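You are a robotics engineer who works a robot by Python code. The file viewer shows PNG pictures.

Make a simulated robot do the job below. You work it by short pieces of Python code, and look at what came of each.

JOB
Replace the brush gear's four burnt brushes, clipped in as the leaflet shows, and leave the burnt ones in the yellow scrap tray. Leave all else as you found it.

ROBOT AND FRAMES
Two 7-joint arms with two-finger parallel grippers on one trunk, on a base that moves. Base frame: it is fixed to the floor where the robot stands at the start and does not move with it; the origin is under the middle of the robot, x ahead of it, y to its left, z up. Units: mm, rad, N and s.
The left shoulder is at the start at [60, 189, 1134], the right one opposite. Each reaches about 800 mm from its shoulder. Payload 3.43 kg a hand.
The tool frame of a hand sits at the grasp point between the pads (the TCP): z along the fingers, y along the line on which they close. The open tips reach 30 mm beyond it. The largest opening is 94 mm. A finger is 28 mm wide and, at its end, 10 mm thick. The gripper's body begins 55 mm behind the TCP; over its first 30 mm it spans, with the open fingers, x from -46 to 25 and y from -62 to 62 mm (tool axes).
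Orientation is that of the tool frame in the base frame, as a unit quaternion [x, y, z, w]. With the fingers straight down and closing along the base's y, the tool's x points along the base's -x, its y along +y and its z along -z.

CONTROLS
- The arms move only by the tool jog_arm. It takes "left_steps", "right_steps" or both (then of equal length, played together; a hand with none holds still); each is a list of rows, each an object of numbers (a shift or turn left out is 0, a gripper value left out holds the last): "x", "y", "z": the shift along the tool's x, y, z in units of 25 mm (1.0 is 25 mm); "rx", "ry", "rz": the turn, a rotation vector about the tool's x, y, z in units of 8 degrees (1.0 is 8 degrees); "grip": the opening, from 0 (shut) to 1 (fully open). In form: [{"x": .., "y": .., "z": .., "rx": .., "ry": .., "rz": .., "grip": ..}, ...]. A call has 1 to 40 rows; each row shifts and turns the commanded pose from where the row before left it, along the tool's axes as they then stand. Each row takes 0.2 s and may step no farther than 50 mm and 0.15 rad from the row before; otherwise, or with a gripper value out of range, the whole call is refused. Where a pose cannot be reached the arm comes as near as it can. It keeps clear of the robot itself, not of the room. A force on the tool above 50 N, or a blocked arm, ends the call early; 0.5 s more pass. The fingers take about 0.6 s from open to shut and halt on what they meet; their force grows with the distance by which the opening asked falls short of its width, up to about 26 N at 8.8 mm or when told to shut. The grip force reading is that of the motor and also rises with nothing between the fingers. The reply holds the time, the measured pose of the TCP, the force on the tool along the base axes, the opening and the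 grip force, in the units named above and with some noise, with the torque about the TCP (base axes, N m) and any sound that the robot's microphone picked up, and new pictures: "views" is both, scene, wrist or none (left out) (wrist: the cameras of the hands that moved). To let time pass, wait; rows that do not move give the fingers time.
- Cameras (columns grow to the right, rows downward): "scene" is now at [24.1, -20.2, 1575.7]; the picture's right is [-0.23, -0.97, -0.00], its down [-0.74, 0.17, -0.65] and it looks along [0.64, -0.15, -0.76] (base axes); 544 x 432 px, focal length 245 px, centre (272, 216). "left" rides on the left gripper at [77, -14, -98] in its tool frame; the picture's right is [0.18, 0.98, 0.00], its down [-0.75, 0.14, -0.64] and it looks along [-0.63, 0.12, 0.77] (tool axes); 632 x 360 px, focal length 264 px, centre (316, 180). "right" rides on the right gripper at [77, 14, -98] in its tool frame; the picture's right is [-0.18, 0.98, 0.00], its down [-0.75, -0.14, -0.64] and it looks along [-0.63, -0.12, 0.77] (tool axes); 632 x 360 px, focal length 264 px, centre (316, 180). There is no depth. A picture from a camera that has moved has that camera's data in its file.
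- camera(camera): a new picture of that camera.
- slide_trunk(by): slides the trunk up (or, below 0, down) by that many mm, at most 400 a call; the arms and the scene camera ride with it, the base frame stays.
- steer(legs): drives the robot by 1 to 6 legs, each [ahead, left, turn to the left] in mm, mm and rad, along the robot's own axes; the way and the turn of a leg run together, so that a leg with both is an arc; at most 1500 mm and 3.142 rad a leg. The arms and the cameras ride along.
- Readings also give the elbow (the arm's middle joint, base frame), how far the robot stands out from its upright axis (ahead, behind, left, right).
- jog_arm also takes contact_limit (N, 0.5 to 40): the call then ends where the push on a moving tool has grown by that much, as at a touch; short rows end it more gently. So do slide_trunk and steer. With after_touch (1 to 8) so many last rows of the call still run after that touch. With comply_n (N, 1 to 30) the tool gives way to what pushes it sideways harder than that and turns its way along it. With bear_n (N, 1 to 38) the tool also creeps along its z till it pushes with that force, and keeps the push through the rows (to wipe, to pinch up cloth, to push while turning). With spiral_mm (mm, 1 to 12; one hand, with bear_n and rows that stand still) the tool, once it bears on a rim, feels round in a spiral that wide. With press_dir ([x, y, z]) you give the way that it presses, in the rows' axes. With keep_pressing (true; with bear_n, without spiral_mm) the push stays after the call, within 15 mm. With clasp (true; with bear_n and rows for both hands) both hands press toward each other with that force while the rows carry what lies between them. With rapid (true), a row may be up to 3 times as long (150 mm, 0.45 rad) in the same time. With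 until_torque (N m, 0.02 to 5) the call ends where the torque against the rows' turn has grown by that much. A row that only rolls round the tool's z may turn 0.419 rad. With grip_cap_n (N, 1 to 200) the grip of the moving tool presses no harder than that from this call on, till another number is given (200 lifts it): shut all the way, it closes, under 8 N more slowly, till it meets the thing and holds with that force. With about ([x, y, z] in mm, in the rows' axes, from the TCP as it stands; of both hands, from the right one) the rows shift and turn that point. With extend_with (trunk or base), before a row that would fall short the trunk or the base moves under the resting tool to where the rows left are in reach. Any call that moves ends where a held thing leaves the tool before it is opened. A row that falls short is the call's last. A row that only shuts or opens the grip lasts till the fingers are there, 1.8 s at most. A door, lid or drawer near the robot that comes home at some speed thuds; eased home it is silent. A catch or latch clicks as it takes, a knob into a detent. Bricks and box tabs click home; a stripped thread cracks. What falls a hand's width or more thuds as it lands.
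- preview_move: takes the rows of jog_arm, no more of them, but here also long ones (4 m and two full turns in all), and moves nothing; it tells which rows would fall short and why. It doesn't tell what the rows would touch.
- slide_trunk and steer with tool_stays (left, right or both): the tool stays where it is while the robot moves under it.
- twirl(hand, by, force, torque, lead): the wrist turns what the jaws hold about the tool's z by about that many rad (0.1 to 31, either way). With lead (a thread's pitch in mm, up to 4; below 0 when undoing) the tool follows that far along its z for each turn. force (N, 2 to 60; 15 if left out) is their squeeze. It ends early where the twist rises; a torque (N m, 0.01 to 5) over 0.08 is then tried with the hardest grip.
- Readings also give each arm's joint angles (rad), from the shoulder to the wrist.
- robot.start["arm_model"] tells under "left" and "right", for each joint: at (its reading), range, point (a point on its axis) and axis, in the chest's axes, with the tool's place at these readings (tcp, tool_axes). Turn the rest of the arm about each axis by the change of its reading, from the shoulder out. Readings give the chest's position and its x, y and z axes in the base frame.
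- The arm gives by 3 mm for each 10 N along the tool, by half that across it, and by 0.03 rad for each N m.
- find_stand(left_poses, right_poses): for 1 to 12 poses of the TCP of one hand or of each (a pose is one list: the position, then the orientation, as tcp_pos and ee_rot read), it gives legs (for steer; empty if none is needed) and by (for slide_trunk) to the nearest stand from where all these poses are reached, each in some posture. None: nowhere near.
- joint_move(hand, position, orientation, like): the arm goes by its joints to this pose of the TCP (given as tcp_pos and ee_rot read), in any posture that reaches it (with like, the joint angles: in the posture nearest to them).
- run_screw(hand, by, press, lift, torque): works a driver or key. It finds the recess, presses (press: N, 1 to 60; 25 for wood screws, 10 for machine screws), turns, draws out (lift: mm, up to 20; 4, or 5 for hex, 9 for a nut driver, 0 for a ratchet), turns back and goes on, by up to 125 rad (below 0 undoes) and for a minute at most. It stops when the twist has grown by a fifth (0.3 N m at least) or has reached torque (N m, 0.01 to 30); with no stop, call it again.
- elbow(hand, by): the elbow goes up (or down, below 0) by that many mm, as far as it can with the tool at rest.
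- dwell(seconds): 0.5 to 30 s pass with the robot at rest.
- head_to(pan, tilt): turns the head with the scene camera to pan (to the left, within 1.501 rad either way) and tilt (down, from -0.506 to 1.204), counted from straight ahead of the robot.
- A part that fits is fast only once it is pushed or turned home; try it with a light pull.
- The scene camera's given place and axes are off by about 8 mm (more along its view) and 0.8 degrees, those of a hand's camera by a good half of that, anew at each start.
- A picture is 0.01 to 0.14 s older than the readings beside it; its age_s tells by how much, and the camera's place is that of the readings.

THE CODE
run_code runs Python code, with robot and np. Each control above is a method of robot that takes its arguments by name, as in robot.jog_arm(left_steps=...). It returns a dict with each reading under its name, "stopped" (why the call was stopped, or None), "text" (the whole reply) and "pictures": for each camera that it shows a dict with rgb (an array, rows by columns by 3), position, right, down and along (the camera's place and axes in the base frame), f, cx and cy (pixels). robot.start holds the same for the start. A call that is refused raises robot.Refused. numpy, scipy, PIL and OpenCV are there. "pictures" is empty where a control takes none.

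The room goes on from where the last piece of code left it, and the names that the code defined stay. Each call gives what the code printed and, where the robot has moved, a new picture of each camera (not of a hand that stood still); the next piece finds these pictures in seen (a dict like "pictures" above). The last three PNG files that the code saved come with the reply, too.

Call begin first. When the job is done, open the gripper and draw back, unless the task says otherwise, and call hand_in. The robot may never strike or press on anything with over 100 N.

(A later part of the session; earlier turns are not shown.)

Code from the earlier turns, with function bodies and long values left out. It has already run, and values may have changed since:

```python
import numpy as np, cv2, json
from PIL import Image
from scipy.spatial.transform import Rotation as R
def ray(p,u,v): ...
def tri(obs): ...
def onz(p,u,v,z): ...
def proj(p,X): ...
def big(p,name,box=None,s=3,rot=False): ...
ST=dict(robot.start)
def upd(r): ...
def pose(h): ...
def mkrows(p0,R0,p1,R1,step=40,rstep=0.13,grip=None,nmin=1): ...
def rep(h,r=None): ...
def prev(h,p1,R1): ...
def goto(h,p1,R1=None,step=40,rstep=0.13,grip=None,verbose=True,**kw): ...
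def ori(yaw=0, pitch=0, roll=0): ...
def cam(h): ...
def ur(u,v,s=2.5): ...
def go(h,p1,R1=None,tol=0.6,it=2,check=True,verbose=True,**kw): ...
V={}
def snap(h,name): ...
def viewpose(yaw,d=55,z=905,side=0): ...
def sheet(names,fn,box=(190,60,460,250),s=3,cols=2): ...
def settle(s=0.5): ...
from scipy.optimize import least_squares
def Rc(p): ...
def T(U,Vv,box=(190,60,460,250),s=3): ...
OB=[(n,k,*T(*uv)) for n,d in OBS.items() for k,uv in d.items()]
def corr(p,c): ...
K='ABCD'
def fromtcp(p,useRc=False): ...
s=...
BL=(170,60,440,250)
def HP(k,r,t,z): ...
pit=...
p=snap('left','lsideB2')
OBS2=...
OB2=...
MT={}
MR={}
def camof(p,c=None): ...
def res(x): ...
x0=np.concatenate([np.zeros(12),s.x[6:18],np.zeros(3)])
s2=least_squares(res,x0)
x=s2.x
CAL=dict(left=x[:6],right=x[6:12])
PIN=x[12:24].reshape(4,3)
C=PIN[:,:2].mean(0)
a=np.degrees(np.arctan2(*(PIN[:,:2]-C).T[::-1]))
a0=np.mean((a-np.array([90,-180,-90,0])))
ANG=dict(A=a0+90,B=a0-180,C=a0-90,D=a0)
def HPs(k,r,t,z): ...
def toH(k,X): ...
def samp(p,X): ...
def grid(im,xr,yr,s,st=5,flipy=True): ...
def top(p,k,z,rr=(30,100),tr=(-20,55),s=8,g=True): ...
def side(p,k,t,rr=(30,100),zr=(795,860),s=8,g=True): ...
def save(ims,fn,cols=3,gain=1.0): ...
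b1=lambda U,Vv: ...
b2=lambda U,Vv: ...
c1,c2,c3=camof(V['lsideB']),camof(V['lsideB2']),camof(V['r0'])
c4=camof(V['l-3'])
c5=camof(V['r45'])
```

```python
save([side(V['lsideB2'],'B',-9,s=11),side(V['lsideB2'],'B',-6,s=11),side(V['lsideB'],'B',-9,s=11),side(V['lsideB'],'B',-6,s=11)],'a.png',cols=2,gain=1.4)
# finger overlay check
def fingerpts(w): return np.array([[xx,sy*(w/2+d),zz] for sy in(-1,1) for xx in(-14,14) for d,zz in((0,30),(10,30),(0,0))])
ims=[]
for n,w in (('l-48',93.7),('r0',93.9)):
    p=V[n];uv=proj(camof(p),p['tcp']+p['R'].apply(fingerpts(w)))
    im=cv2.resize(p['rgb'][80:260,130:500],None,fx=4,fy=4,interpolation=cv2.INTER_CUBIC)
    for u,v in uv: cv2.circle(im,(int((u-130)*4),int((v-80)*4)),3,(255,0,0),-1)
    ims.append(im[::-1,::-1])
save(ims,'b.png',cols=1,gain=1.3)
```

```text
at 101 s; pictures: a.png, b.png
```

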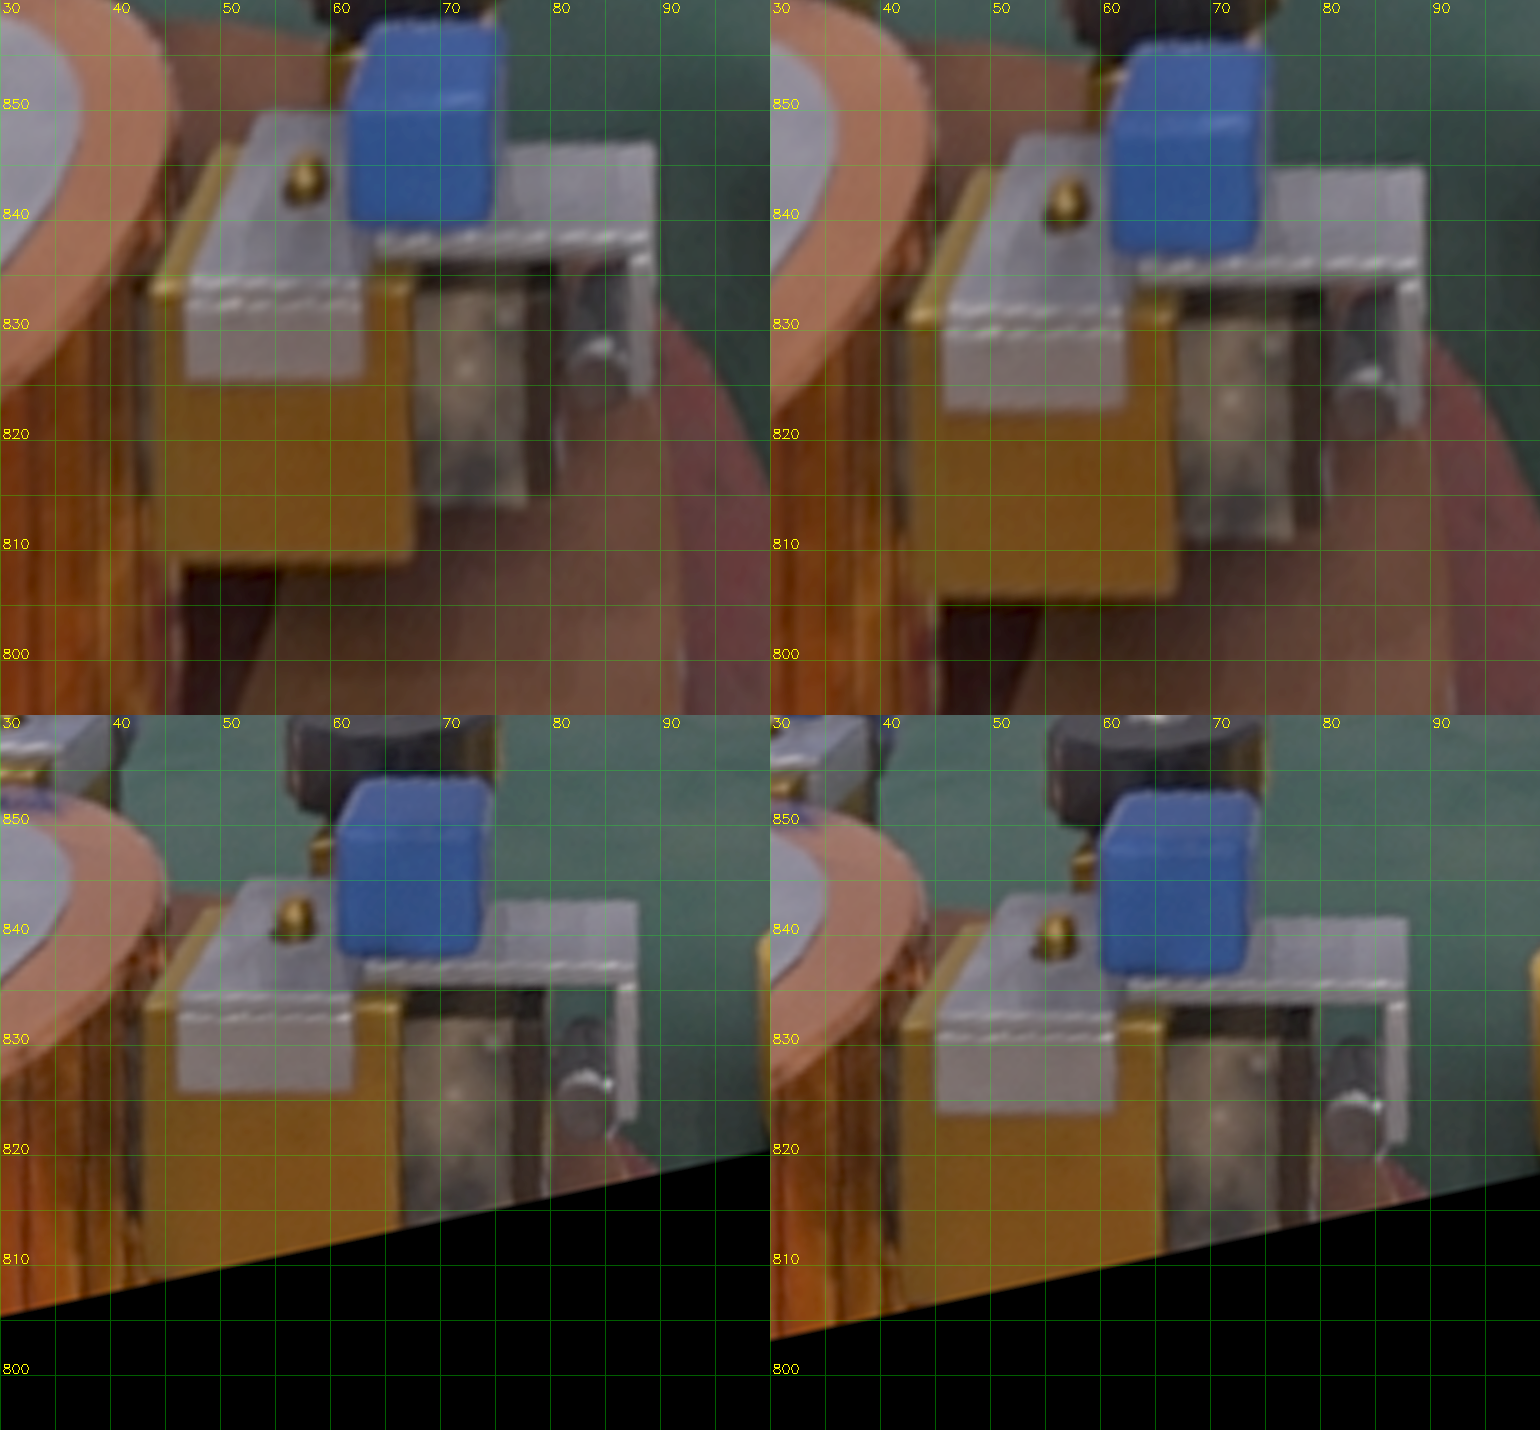

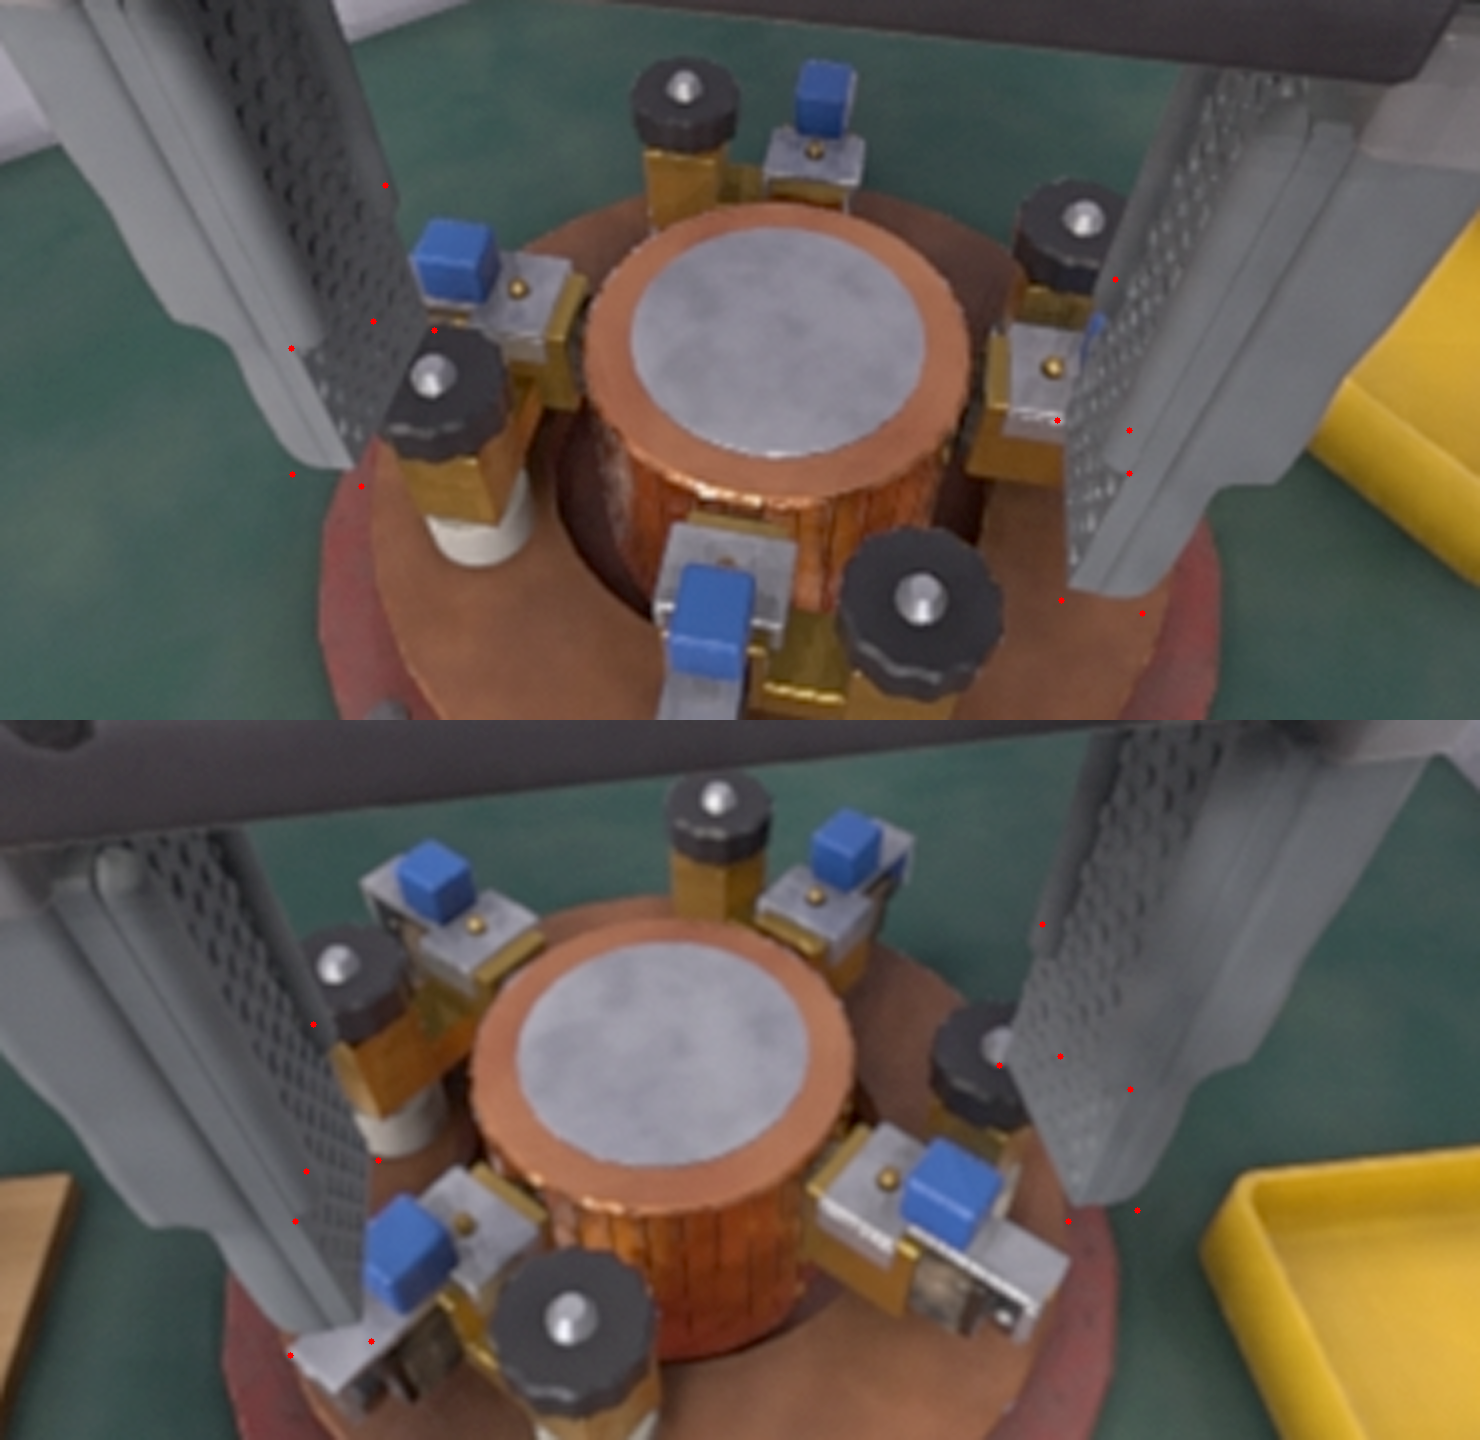

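```python
go('left',HP('D',65.5,0,915),ori(ANG['D'],0),it=0)
def step(h,d,rv=None,n=1,pad=0,grip=None,**kw):
    p,Q=pose(h);dl=Q.inv().apply(np.array(d,float))/25/n
    r=np.zeros(3) if rv is None else Q.inv().apply(np.array(rv,float))/np.radians(8)/n
    row=dict(x=float(dl[0]),y=float(dl[1]),z=float(dl[2]),rx=float(r[0]),ry=float(r[1]),rz=float(r[2]))
    if grip is not None:row['grip']=float(grip)
    return upd(robot.jog_arm(**{h+'_steps':[row]*n+[dict(x=0.0)]*pad},**kw))
def rerr(h,R1): return (pose(h)[1]*R1.inv()).as_rotvec()*1000
tp=HP('D',65.5,0,915);tR=ori(ANG['D'])
for d in [(0,0,0),(0,0,0),(.4,0,0),(.4,0,0),(.4,0,0),(.4,0,0),(-.4,0,0),(-.4,0,0),(-.4,0,0),(-.4,0,0),(0,.4,0),(0,.4,0),(0,.4,0),(0,-.4,0),(0,-.4,0),(0,-.4,0),(0,0,-1),(0,0,-1),(0,0,1),(0,0,1)]:
    step('left',d);print(d,pose('left')[0]-tp,rerr('left',tR),ST['t'])
```

```text
left t 104.3 p [ 754.3 -241.   914.5] z [ 0.     0.004 -1.   ] x [-0.742 -0.67  -0.003] F [-0.8, 0.7, -0.4] w 93.7 gf 0.0 stop None
(0, 0, 0) [1.253 1.059 0.3  ] [ 4.451 -0.446  7.249] 104.6
(0, 0, 0) [1.153 1.059 0.1  ] [ 4.449 -0.446  4.664] 104.8
(0.4, 0, 0) [ 1.253  0.959 -0.1  ] [ 4.449 -0.446  4.664] 105.5
(0.4, 0, 0) [ 0.853  0.859 -1.   ] [6.317 0.265 4.664] 106.1
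(0.4, 0, 0) [1.453 0.659 0.2  ] [ 4.449 -0.446  4.664] 106.7
(0.4, 0, 0) [2.253 0.159 0.3  ] [ 4.449 -0.446  4.664] 107.4
(-0.4, 0, 0) [ 2.653 -0.041 -0.2  ] [ 4.449 -0.446  4.664] 107.7
(-0.4, 0, 0) [ 0.553 -1.441  0.8  ] [ 4.449 -0.446  4.664] 108.4
(-0.4, 0, 0) [ 0.853  1.059 -0.7  ] [ 4.449 -0.446  4.664] 108.9
(-0.4, 0, 0) [ 0.553 -0.241 -2.6  ] [ 4.449 -0.446  4.664] 109.5
(0, 0.4, 0) [ 0.753 -0.141 -2.5  ] [ 4.449 -0.446  4.664] 109.9
(0, 0.4, 0) [ 0.853  0.159 -2.4  ] [ 4.449 -0.446  4.664] 110.2
(0, 0.4, 0) [ 1.053  1.059 -0.4  ] [ 4.449 -0.446  4.664] 110.8
(0, -0.4, 0) [ 1.253  1.159 -0.4  ] [ 4.449 -0.446  4.664] 111.1
(0, -0.4, 0) [ 0.053 -1.041 -0.5  ] [ 4.449 -0.446  4.664] 111.5
(0, -0.4, 0) [ 0.053 -1.041 -0.5  ] [ 4.449 -0.446  4.664] 111.8
(0, 0, -1) [-0.247  1.459 -2.1  ] [ 4.449 -0.446  4.664] 112.3
(0, 0, -1) [-0.147  1.459 -1.9  ] [ 4.449 -0.446  4.664] 112.6
(0, 0, 1) [-0.147  1.459 -1.9  ] [ 4.449 -0.446  4.664] 112.9
(0, 0, 1) [-1.947  0.059  0.1  ] [ 4.449 -0.446  4.664] 113.5
at 114 s; pictures: scene, left
```

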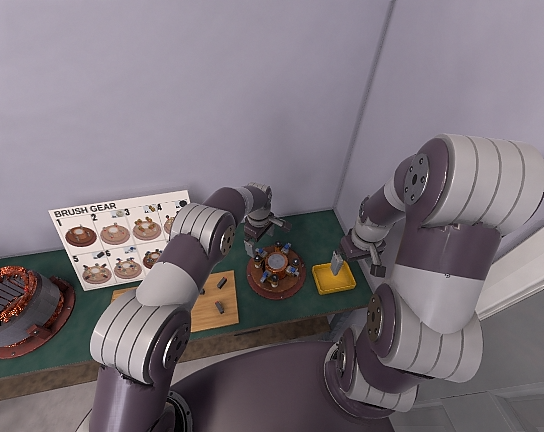

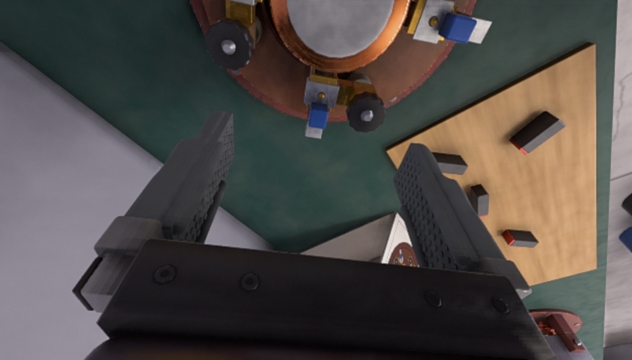

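```python
def gray(p): return cv2.cvtColor(p['rgb'],cv2.COLOR_RGB2GRAY).astype(np.float32)
def shift(a,b,box):
    A=gray(a)[box[1]:box[3],box[0]:box[2]];B=gray(b)[box[1]:box[3],box[0]:box[2]]
    W=np.eye(2,3,dtype=np.float32)
    _,W=cv2.findTransformECC(A,B,W,cv2.MOTION_TRANSLATION,(3,100,1e-5),None,3)
    return W[:,2]
settle();ref=snap('left','t0');X=HP('D',58,5,838);uv0=proj(camof(ref),X);uvg0=proj(ref,X)
for d in [(.4,0,0),(.4,0,0),(.4,0,0),(-.4,0,0),(-.4,0,0),(-.4,0,0),(0,.4,0),(0,.4,0),(0,-.4,0),(0,-.4,0),(0,0,-1),(0,0,1)]:
    step('left',d);a=pose('left')[0]-tp;settle();q=snap('left','t1')
    print(d,a,pose('left')[0]-tp,'img',shift(ref,q,(295,60,390,145)),'tcp',proj(camof(q),X)-uv0,'given',proj(q,X)-uvg0,ST['chest position'],ST['left_joint angles'][:4])
```

```text
(0.4, 0, 0) [ 0.653  0.259 -0.7  ] [ 0.653  0.359 -0.8  ] img [ 1.436 -0.197] tcp [ 2.964 -1.915] given [2.453 0.165] [256.0, -153.8, 1134.3] [-0.56, 0.805, 0.49, 0.916]
(0.4, 0, 0) [ 0.553  0.359 -0.8  ] [ 0.553  0.359 -0.8  ] img [ 1.364 -0.184] tcp [ 2.844 -1.828] given [2.367 0.053] [256.0, -153.8, 1134.3] [-0.56, 0.805, 0.49, 0.916]
(0.4, 0, 0) [1.653 0.359 0.5  ] [1.653 0.359 0.6  ] img [ 2.595 -1.188] tcp [ 4.078 -3.646] given [ 2.23 -2.34] [256.0, -153.8, 1134.3] [-0.56, 0.81, 0.487, 0.911]
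(-0.4, 0, 0) [1.653 0.259 0.6  ] [1.653 0.259 0.6  ] img [ 2.563 -1.187] tcp [ 4.165 -3.534] given [ 2.236 -2.338] [256.0, -153.8, 1134.3] [-0.56, 0.81, 0.487, 0.911]
(-0.4, 0, 0) [1.653 0.259 0.6  ] [1.653 0.259 0.6  ] img [ 2.67  -1.221] tcp [ 4.165 -3.534] given [ 2.245 -2.347] [256.0, -153.8, 1134.3] [-0.56, 0.81, 0.487, 0.911]
(-0.4, 0, 0) [1.253 0.659 0.6  ] [1.253 0.659 0.5  ] img [ 1.783 -2.622] tcp [ 3.346 -3.572] given [ 0.784 -3.22 ] [256.0, -153.8, 1134.3] [-0.559, 0.806, 0.489, 0.915]
(0, 0.4, 0) [2.253 2.059 0.7  ] [2.353 2.059 0.7  ] img [ 1.044 -2.615] tcp [ 3.435 -6.238] given [ 1.001 -3.211] [256.0, -153.7, 1134.3] [-0.557, 0.805, 0.49, 0.916]
(0, 0.4, 0) [2.353 2.059 0.6  ] [2.353 2.059 0.7  ] img [ 1.098 -2.628] tcp [ 3.435 -6.238] given [ 0.987 -3.208] [256.0, -153.7, 1134.3] [-0.557, 0.805, 0.49, 0.916]
(0, -0.4, 0) [2.353 2.059 0.7  ] [2.353 2.059 0.7  ] img [ 1.121 -2.642] tcp [ 3.435 -6.238] given [ 0.992 -3.208] [256.0, -153.8, 1134.3] [-0.557, 0.805, 0.49, 0.916]
(0, -0.4, 0) [ 0.453  0.559 -0.4  ] [ 0.453  0.559 -0.4  ] img [ 0.257 -1.31 ] tcp [ 2.527 -2.211] given [-0.536 -3.156] [256.0, -153.7, 1134.3] [-0.559, 0.801, 0.492, 0.92]
(0, 0, -1) [-0.047  1.459 -1.   ] [-0.047  1.459 -1.   ] img [ 0.409 -1.276] tcp [ 1.172 -2.414] given [ 0.494 -2.781] [256.0, -153.8, 1134.3] [-0.559, 0.803, 0.492, 0.918]
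(0, 0, 1) [-0.047  1.459 -1.   ] [-0.047  1.459 -1.   ] img [ 0.404 -1.281] tcp [ 1.172 -2.414] given [ 0.494 -2.786] [256.0, -153.8, 1134.3] [-0.559, 0.803, 0.492, 0.918]
at 125 s; pictures: scene
```

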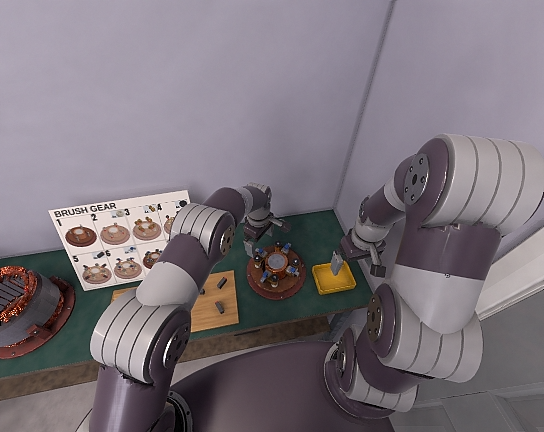

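```python
AM=robot.start['arm_model']
def fk(h,st=None):
    st=ST if st is None else st
    m=AM[h];q=np.array(st[h+'_joint angles']);Rt=R.identity();t=np.zeros(3)
    for i in range(7):
        Ri=R.from_rotvec(np.array(m['axis'][i])/np.linalg.norm(m['axis'][i])*(q[i]-m['at'][i]));pi=np.array(m['point'][i])
        t=t+Rt.apply(pi-Ri.apply(pi));Rt=Rt*Ri
    p=Rt.apply(m['tcp'])+t;Q=Rt*R.from_matrix(np.array(m['tool_axes']).T)
    Rch=R.from_matrix(np.array(st['chest axes']).T)
    return Rch.apply(p)+st['chest position'],Rch*Q
LOG=[]
def upd(r):
    for k,v in r.items():
        if k not in('pictures',): ST[k]=v
    LOG.append({k:v for k,v in ST.items() if k not in('pictures','arm_model','text')})
    return r
print(ST['chest axes'])
for d in [(3,0,0),(0,3,0),(0,0,-3),(-3,0,0),(0,-3,0),(0,0,3),(0,0,-10),(5,5,0),(-5,-5,0),(0,0,10)]:
    step('left',d);settle();q=snap('left','t1');f,Qf=fk('left');p,Q=pose('left')
    pc=q['position']-Q.apply(MT['left'])
    print(d,'fk',f-tp,'tcp-fk',p-f,'cam-fk',pc-f,'rot',(Q*Qf.inv()).as_rotvec()*1000,'img',shift(ref,q,(295,60,390,145)) if abs(f[2]-tp[2])<5 and np.linalg.norm(f-tp)<5 else '')
```

```text
[[1.0, -0.0051, -0.0015], [0.0051, 1.0, 0.0011], [0.0015, -0.0011, 1.0]]
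(3, 0, 0) fk [0.671 1.761 1.675] tcp-fk [ 2.783 -1.502 -2.175] cam-fk [ 1.667 -2.337 -1.064] rot [1.937 3.518 0.227] img [ 2.958 -3.467]
(0, 3, 0) fk [0.462 4.323 2.011] tcp-fk [ 3.591 -1.365 -2.111] cam-fk [ 0.875 -1.9   -1.401] rot [1.397 2.656 0.239] img [ 0.916 -6.523]
(0, 0, -3) fk [ 0.599  4.742 -2.422] tcp-fk [ 3.354 -0.483 -0.478] cam-fk [ 1.438 -0.618  0.133] rot [0.349 0.948 0.26 ] img 
(-3, 0, 0) fk [-2.113  4.714 -2.289] tcp-fk [ 1.166 -0.655 -1.611] cam-fk [ 1.851 -0.891 -1.501] rot [0.906 1.784 2.297] img 
(0, -3, 0) fk [-1.86   1.423 -1.206] tcp-fk [ 1.313 -1.964 -1.594] cam-fk [ 2.097 -1.4   -2.184] rot [1.98  3.505 0.276] img [0.559 1.348]
(0, 0, 3) fk [-1.987  1.508  1.688] tcp-fk [ 2.14  -0.449 -1.088] cam-fk [ 1.524 -0.984 -2.577] rot [1.43  2.67  0.252] img [ 0.298 -0.979]
(0, 0, -10) fk [-2.291  1.713 -9.053] tcp-fk [ 2.544 -1.954 -1.547] cam-fk [ 2.029 -1.49  -0.337] rot [0.299 0.955 0.317] img 
(5, 5, 0) fk [ 2.619  7.217 -8.847] tcp-fk [ 2.234 -2.059 -0.853] cam-fk [ 1.919 -1.294 -1.242] rot [0.891 1.76  0.305] img 
(-5, -5, 0) fk [-2.805  2.038 -9.012] tcp-fk [ 2.258 -1.479 -1.888] cam-fk [ 1.643 -2.814  0.122] rot [0.305 0.952 0.325] img 
(0, 0, 10) fk [-2.479  1.932  1.025] tcp-fk [ 2.232 -2.273 -1.625] cam-fk [ 1.716 -1.309 -0.515] rot [0.898 1.918 1.26 ] img [-0.196 -1.133]
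at 136 s; pictures: scene
```

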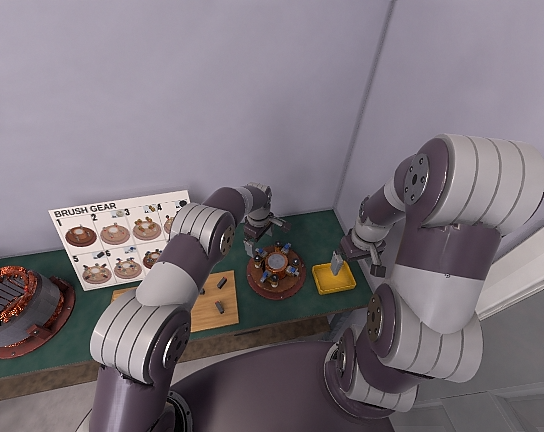

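```python
BI={'left':[],'right':[]}
def note(h,pt=None):
    f,Qf=fk(h);p,Q=pose(h)
    if pt is not None:p=pt
    for e in BI[h][-6:]:
        if np.linalg.norm((p-f)-e[2])<0.25: return
    BI[h].append((f,Qf,p-f))
def upd(r):
    for k,v in r.items():
        if k not in('pictures',): ST[k]=v
    LOG.append({k:v for k,v in ST.items() if k not in('pictures','arm_model','text')})
    for h in BI:
        if np.linalg.norm(ST[h+'_contact_force'])<4: note(h)
    return r
for st in LOG[::2]:
    f,Qf=fk('left',st);BI['left'].append((f,Qf,np.array(st['left_tcp_pos'])-f))
def est(h):
    f,Qf=fk(h);p,Q=pose(h)
    if not BI[h]: return p
    F=np.array([e[0] for e in BI[h]]);B=np.array([e[2] for e in BI[h]]);a=np.array([(e[1].inv()*Qf).magnitude() for e in BI[h]])
    w=np.exp(-0.5*(np.linalg.norm(F-f,axis=1)/60)**2-0.5*(a/0.25)**2)
    b=((w[:,None]*B).sum(0)+0.3*(p-f))/(w.sum()+0.3)
    return f+b
def snap(h,name):
    p=dict(cam(h));Q=pose(h)[1]
    if np.linalg.norm(ST[h+'_contact_force'])<4: note(h,p['position']-Q.apply(MT[h]))
    p['tcp']=est(h);p['R']=R.concatenate([Q,Rc(p)*MR[h].inv()]).mean();p['h']=h;V[name]=p;return p
def fine(h,p1,R1,tol=0.5,it=3,verbose=True,**kw):
    for i in range(it):
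        e=np.array(p1)-est(h);er=(R1*pose(h)[1].inv()).as_rotvec()
        if np.linalg.norm(e)<tol and np.linalg.norm(er)<0.006:break
        g=1.0 if np.linalg.norm(e)>1.5 else 0.7
        r=step(h,e*g,er*(1 if np.linalg.norm(er)>0.012 else 0.5),n=max(1,int(np.linalg.norm(e)/10+1)),**kw)
        if r['stopped']:print('STOP',r['stopped']);break
    if verbose:print(h,'fine err',est(h)-p1,rerr(h,R1),'F',ST[h+'_contact_force'],'w',ST[h+'_grip_width'])
def grip(h,w,pad=2,**kw):
    r=upd(robot.jog_arm(**{h+'_steps':[dict(grip=float(np.clip(w/94,0,1)))]+[dict(x=0.0)]*pad},**kw));return r
def F(h,s=0.5): settle(s);return np.array(ST[h+'_contact_force'])
grip('left',0)
go('left',HP('D',65.5,0,886),ori(ANG['D']),it=0);fine('left',HP('D',65.5,0,886),ori(ANG['D']))
settle();p=snap('left','t1');big(p,'a.png',box=(220,40,420,200),s=6,rot=True)
r=step('left',(0,0,-12),n=24,contact_limit=2.5)
print(r['text']);print(est('left'),F('left'),est('left'))
```

```text
left t 138.1 p [ 751.7 -238.3  886.5] z [ 0.  0. -1.] x [-0.745 -0.667 -0.   ] F [0.0, -0.9, 0.1] w 0.0 gf 17.9 stop None
left fine err [ 0.032 -0.513  1.132] [ 1.158  2.581 -3.523] F [-0.4, 0.0, -1.0] w 0.0
t: 145.5
left_tcp_pos: [752.5, -241.7, 876.4]
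left_ee_rot: [-0.354, 0.935, 0.0, 0.0]
left_contact_force: [-0.4, 0.0, 0.4]
left_wrist_torque: [0.02, -0.01, 0.01]
left_grip_width: 0.0
left_finger_force: 17.8
left_joint angles: [-0.56, 0.887, 0.497, 0.885, 0.0, 0.869, 1.288]
left_elbow: [558.4, -116.1, 1233.2]
right_tcp_pos: [558.2, -461.2, 1001.1]
right_ee_rot: [0.001, 1.0, 0.0, 0.0]
right_contact_force: [-0.5, 0.7, -0.3]
right_wrist_torque: [-0.02, -0.03, 0.0]
right_grip_width: 93.9
right_finger_force: 0.1
right_joint angles: [0.449, 0.079, 0.321, 2.231, 0.002, 0.511, -0.454]
right_elbow: [409.4, -389.0, 1428.4]
left joints allow a turn about the tool's z of: [4.189, -1.571]
trunk travel left (down, up): [-707.0, 283.0]
robot x, y, heading: [258.8, -151.6, -0.007]
stands out: [551.0, 253.0, 278.0, 369.0]
chest position: [255.9, -153.8, 1134.3]
chest axes: [[1.0, -0.0051, -0.0014], [0.0051, 1.0, 0.0012], [0.0014, -0.0012, 1.0]]
head pan, tilt: [-0.229, 0.859]
stopped in row 24 (left hand): the force on the tool changed by as much as was asked; the commanded pose now lies on the row's line, as far along as the tool got
[ 753.434 -241.862  876.413] [ 0.4  0.1 -0.1] [ 753.092 -241.28   875.9  ]
at 146 s; pictures: scene, left, a.png
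```

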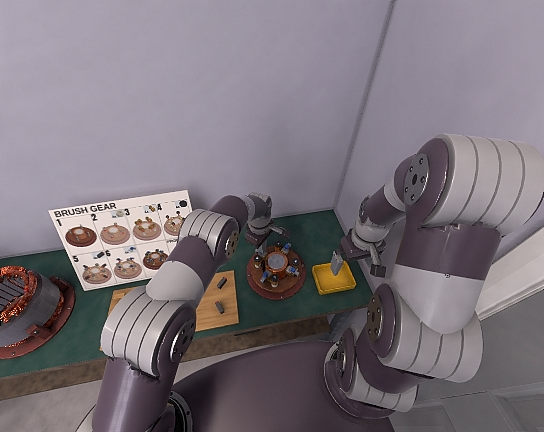

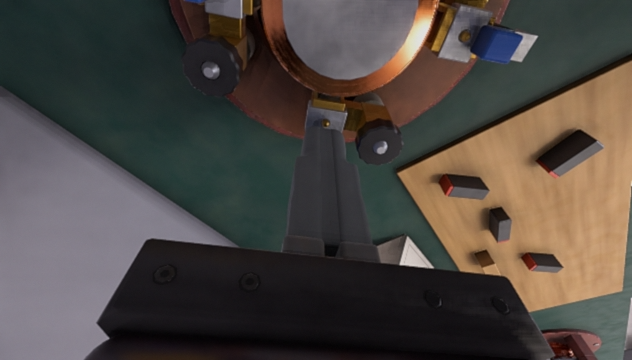

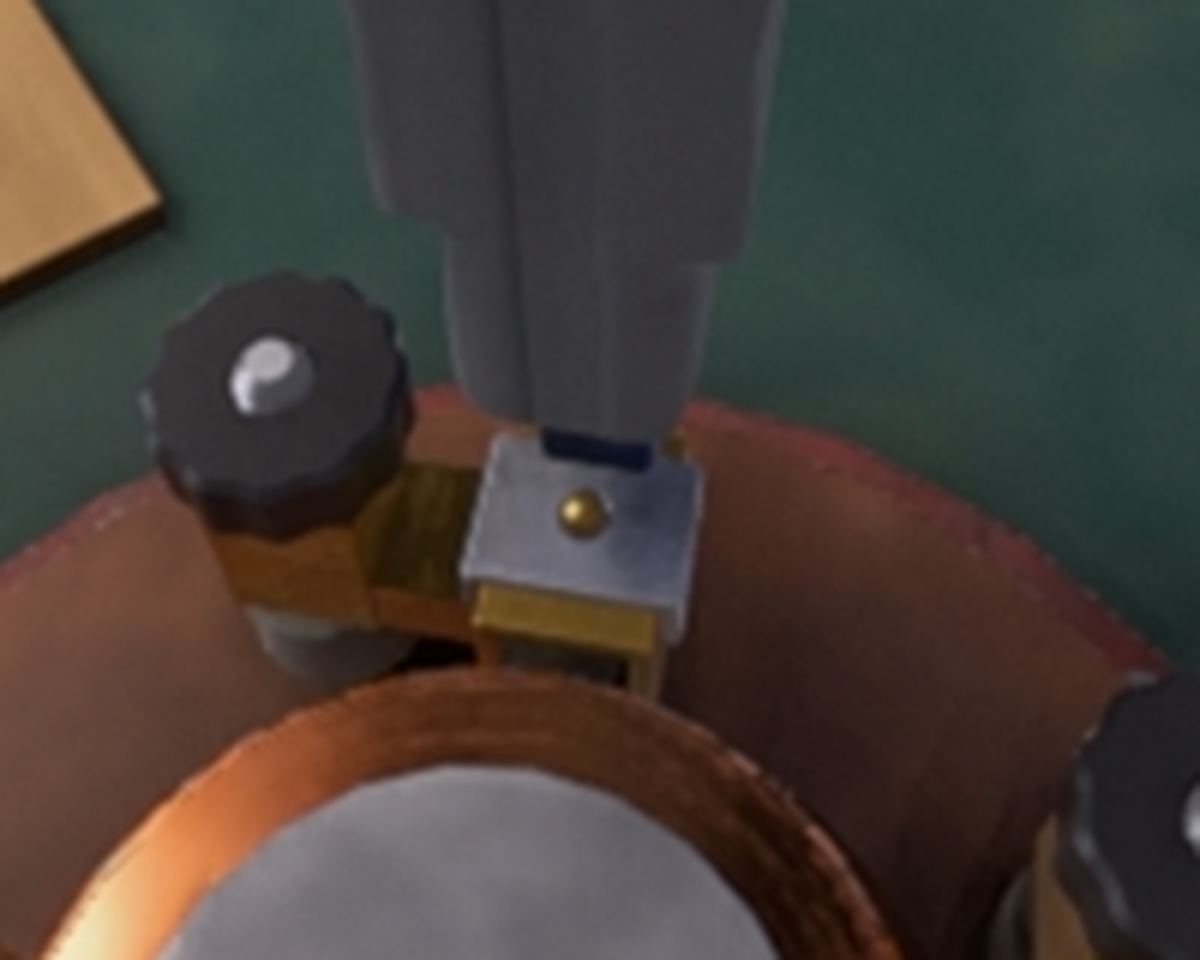

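```python
step('left',(0,0,40),n=2)
go('left',[640,-100,1000],ori(0),it=0,grip=1.0)
LPARK=[520,250,1030]
go('left',LPARK,ori(0),it=0)
go('right',[600,-250,1000],ori(20),it=0)
go('right',[610,-70,880],ori(20),it=0);settle();p=snap('right','br1')
go('right',[640,-60,880],ori(75),it=0);settle();p2=snap('right','br2')
big(p,'a.png',s=2.5,rot=True);big(p2,'b.png',s=2.5,rot=True)
```

```text
left t 148.6 p [638.5 -97.4 999.2] z [ 0.002  0.    -1.   ] x [-1.    -0.004 -0.002] F [-0.2, 0.1, -0.1] w 93.9 gf 0.1 stop None
left t 151.7 p [ 524.4  254.4 1030.5] z [-0.004  0.002 -1.   ] x [-1.     0.006  0.004] F [-0.7, 0.6, -0.8] w 93.9 gf 0.1 stop None
right t 153.6 p [ 596.4 -248.8  998.6] z [ 0.005 -0.003 -1.   ] x [-0.939 -0.343 -0.003] F [0.1, 0.5, -0.4] w 93.9 gf 0.0 stop None
right t 155.4 p [612.4 -72.6 882.8] z [-0.006  0.001 -1.   ] x [-0.939 -0.343  0.006] F [0.1, -0.2, 0.4] w 93.9 gf 0.1 stop None
right t 158.0 p [639.5 -59.7 877.8] z [-0.003 -0.002 -1.   ] x [-0.257 -0.967  0.003] F [0.0, 0.0, 0.9] w 93.9 gf 0.1 stop None
at 158 s; pictures: scene, right, left, a.png, b.png
```

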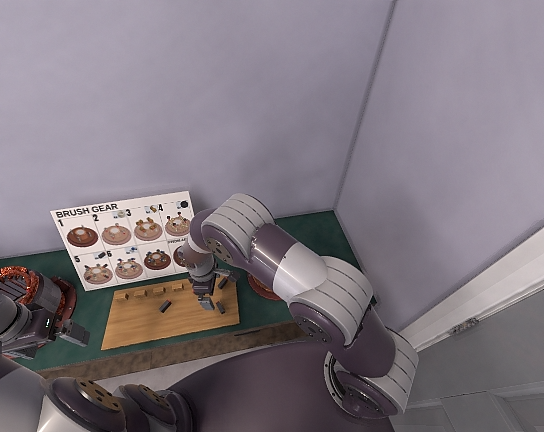

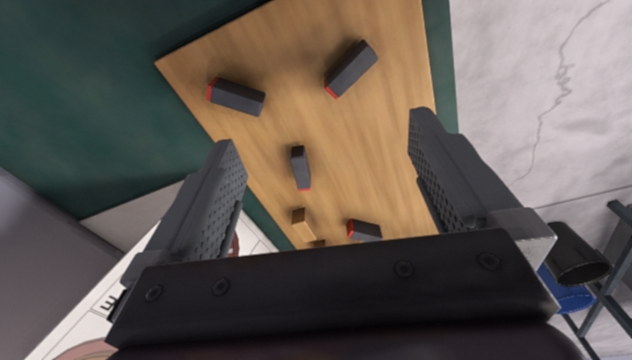

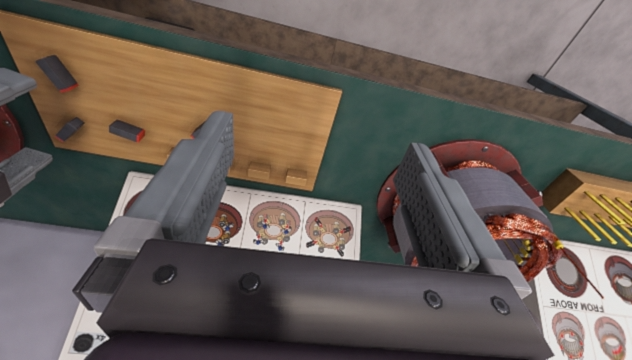

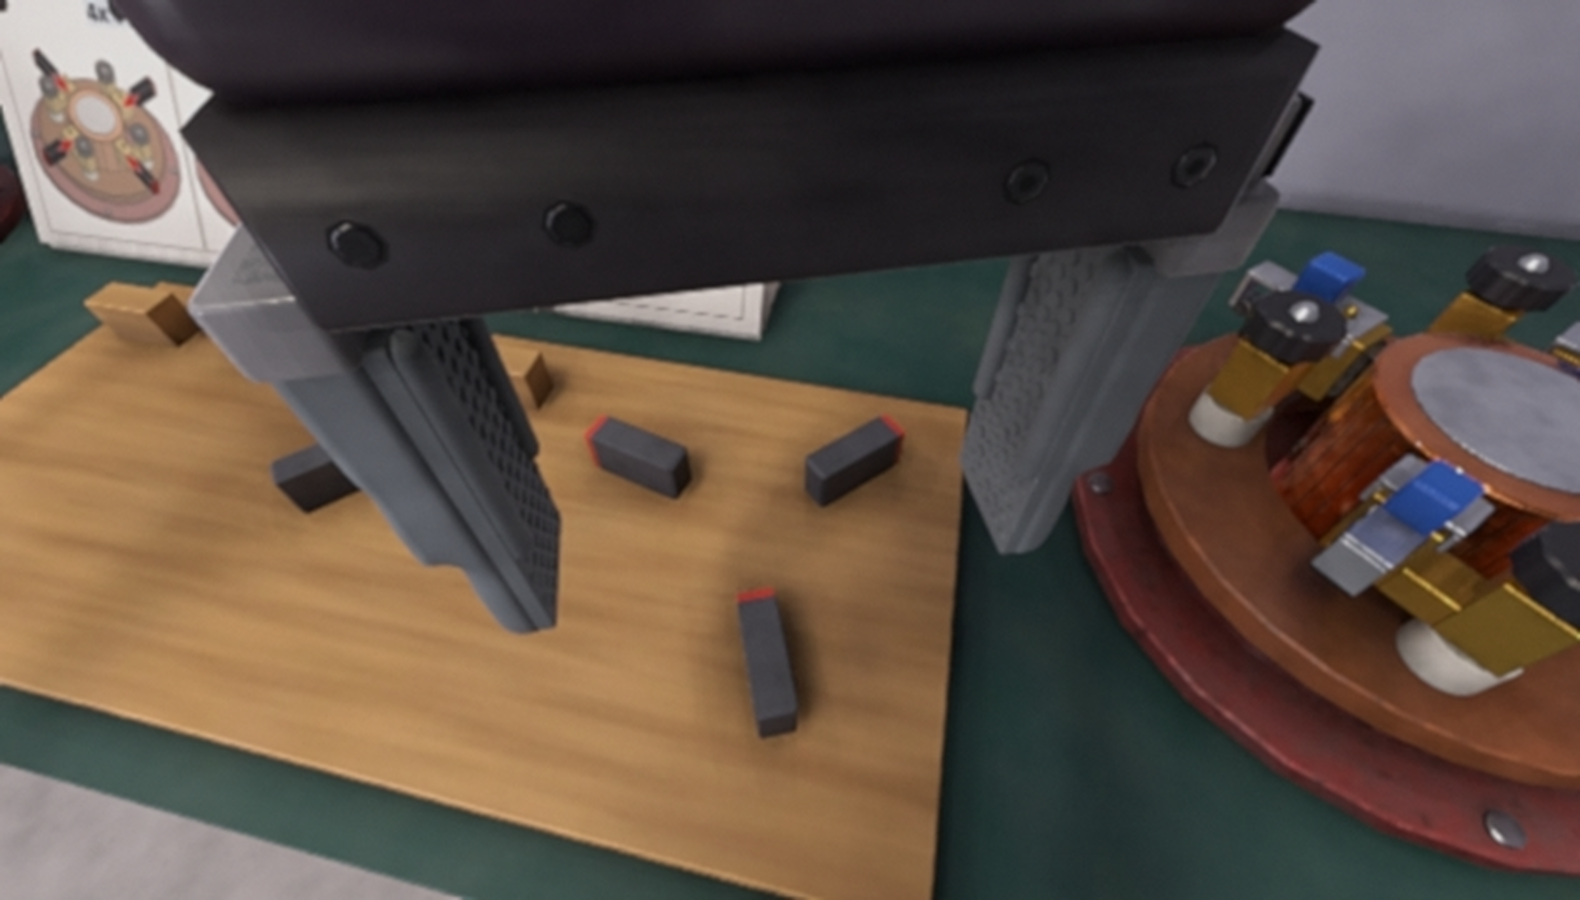

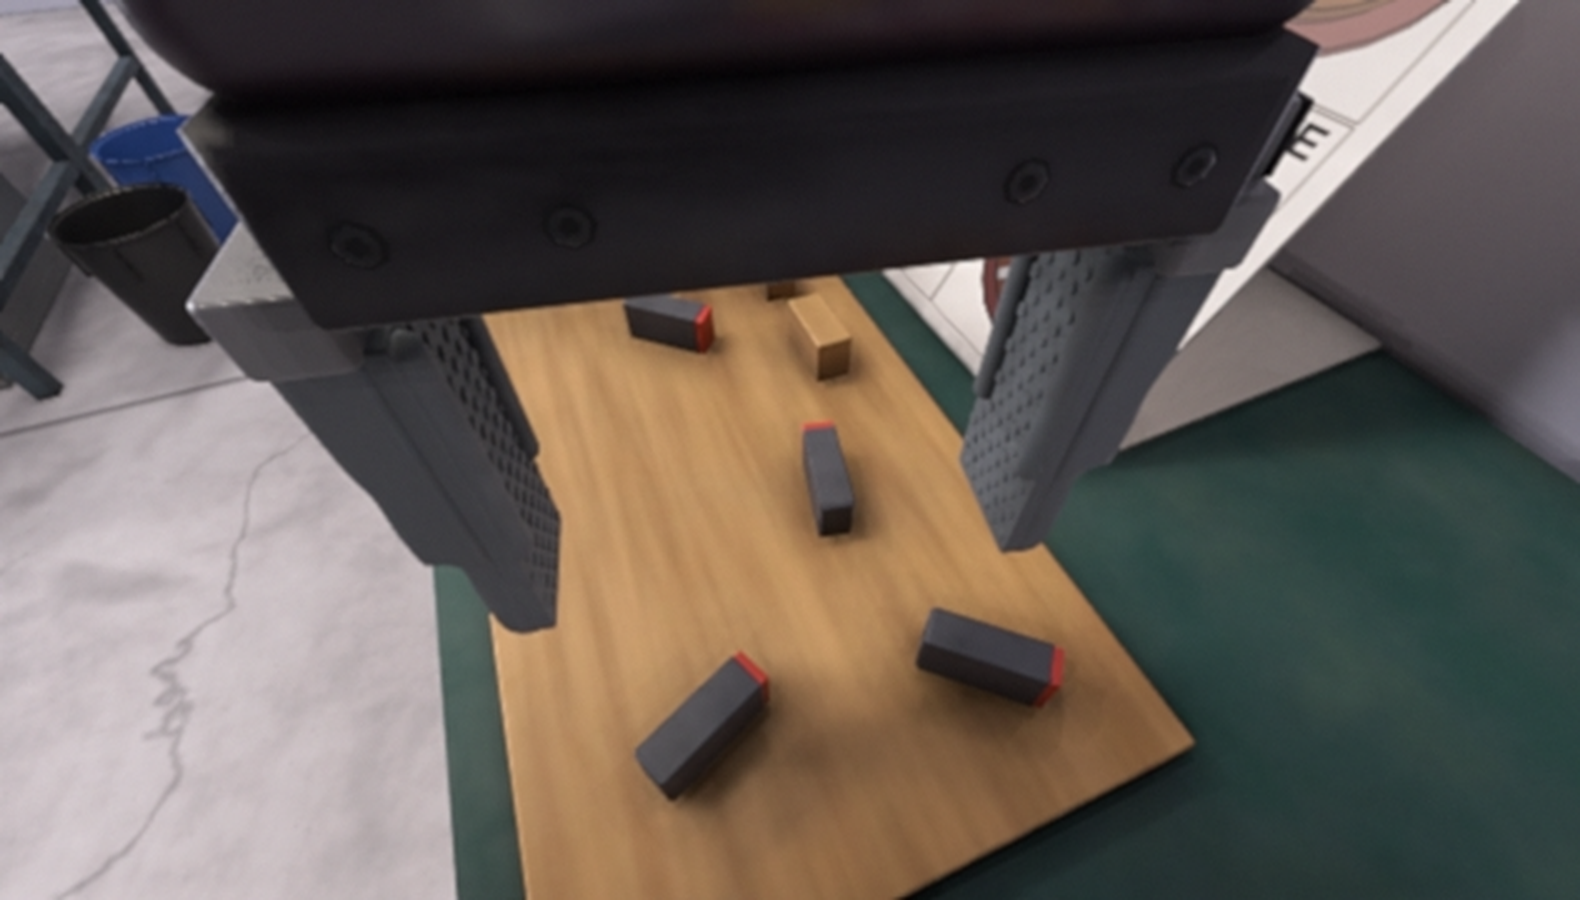

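```python
c1,c2=camof(V['br1']),camof(V['br2'])
print('board corner',tri([(c1,*ur(967,409)),(c2,*ur(1194,743))]))
print('b4 red',tri([(c1,*ur(756,591)),(c2,*ur(754,666))]))
print('b3 red',tri([(c1,*ur(895,426)),(c2,*ur(1058,662))]))
print('b2 red',tri([(c1,*ur(595,426)),(c2,*ur(819,424))]))
def topw(p,cx,cy,z,yaw=0,xr=(-35,35),yr=(-35,35),s=8):
    a=np.radians(yaw);r,t=np.meshgrid(np.arange(xr[0],xr[1],1/s),np.arange(yr[1],yr[0],-1/s))
    X=np.stack([cx+r*np.cos(a)-t*np.sin(a),cy+r*np.sin(a)+t*np.cos(a),z+0*r],-1)
    return grid(samp(p,X),xr,yr,s)
save([topw(V[n],cx,cy,790) for n in('br1','br2') for cx,cy in((610,-70),(695,-85),(675,-5))],'a.png',gain=1.5)
```

```text
board corner (array([ 737.995, -130.286,  774.943]), array([0.473, 0.473]))
b4 red (array([630.583, -60.909, 792.608]), array([0.446, 0.446]))
b3 red (array([708.099, -98.668, 792.831]), array([0.778, 0.778]))
b2 red (array([690.418,  14.589, 791.043]), array([0.273, 0.273]))
at 158 s; pictures: a.png
```

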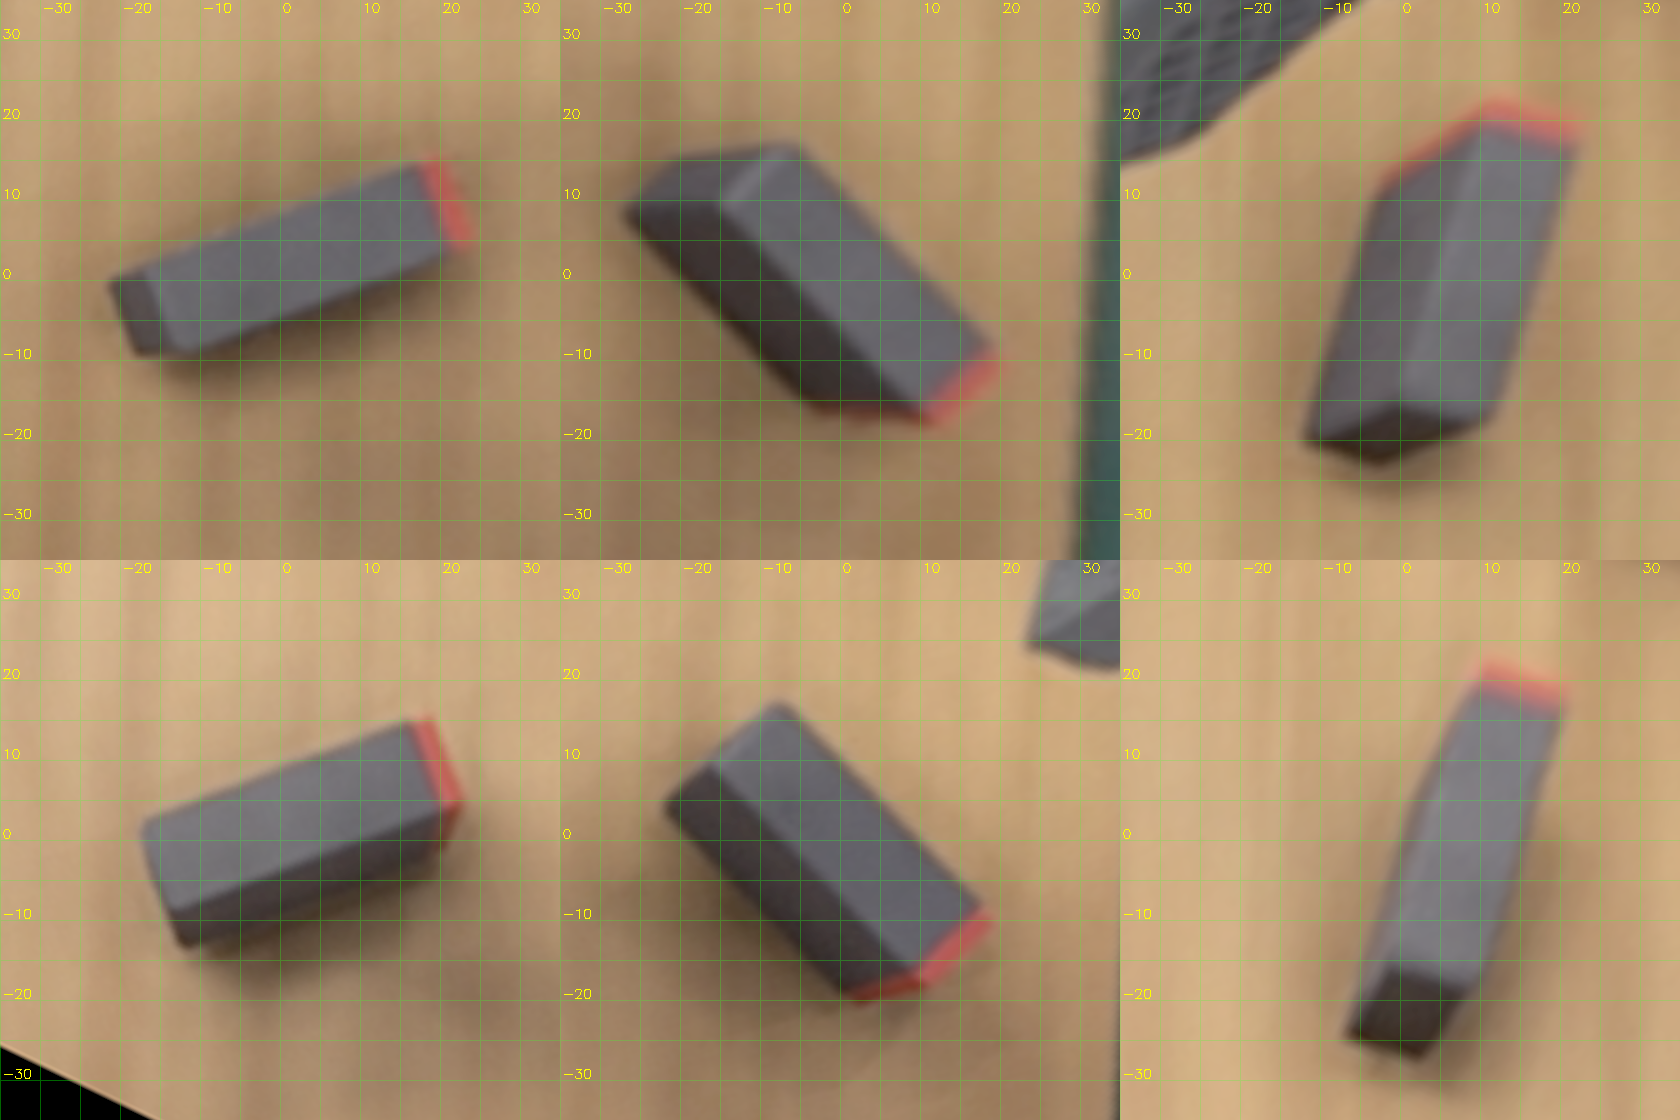

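```python
def touch(h,d,lim=2.5,res=0.5,**kw):
    d=np.array(d,float);n=min(40,int(np.ceil(np.linalg.norm(d)/res)))
    r=step(h,d,n=n,contact_limit=lim,**kw);f=F(h)
    print(h,'touch',bool(r['stopped']),'est',est(h),'tcp',pose(h)[0],'F',f)
    for ln in r['text'].split('\n'):
        if 'sound' in ln or 'click' in ln or 'heard' in ln: print('   ',ln)
    return r
grip('right',0)
go('right',[635,-15,850],ori(20),it=0);go('right',[635,-15,815],ori(20),it=0);fine('right',[635,-15,812],ori(20))
touch('right',(0,0,-16))
step('right',(0,0,3));touch('right',(0,0,-6),res=0.3)
step('right',(0,0,60),n=2)
go('right',[630,95,880],ori(0),it=0,grip=1.0);settle();p=snap('right','br3');print(ST['right_joint angles'])
big(p,'a.png',s=2.5,rot=True)
save([topw(p,655,100,792)],'b.png',gain=1.5)
```

```text
right t 162.2 p [637.3 -13.9 848.5] z [ 0.  0. -1.] x [-0.941 -0.339 -0.   ] F [0.7, 0.3, -0.1] w 0.0 gf 19.8 stop None
right t 162.9 p [634.2 -15.5 813.7] z [ 0.  0. -1.] x [-0.941 -0.339 -0.   ] F [-0.7, 0.4, -0.2] w 0.0 gf 20.2 stop None
right fine err [-0.173 -0.066  0.433] [ 0.     0.    -1.343] F [0.0, -0.5, 1.0] w 0.0
right touch True est [634.09  -14.357 797.215] tcp [634.1 -14.2 797.3] F [ 0.5 -0.2  0.1]
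right touch True est [635.206 -14.224 797.64 ] tcp [635.  -13.6 798.1] F [ 0.3 -0.7  1.3]
right t 177.4 p [626.2  96.4 877.5] z [-0.002 -0.002 -1.   ] x [-1.     0.     0.002] F [-0.7, -0.1, -0.2] w 94.0 gf 0.2 stop None
[-0.958, 1.096, 0.173, 0.979, 0.002, 0.892, 0.949]
at 178 s; pictures: scene, right, a.png, b.png
```

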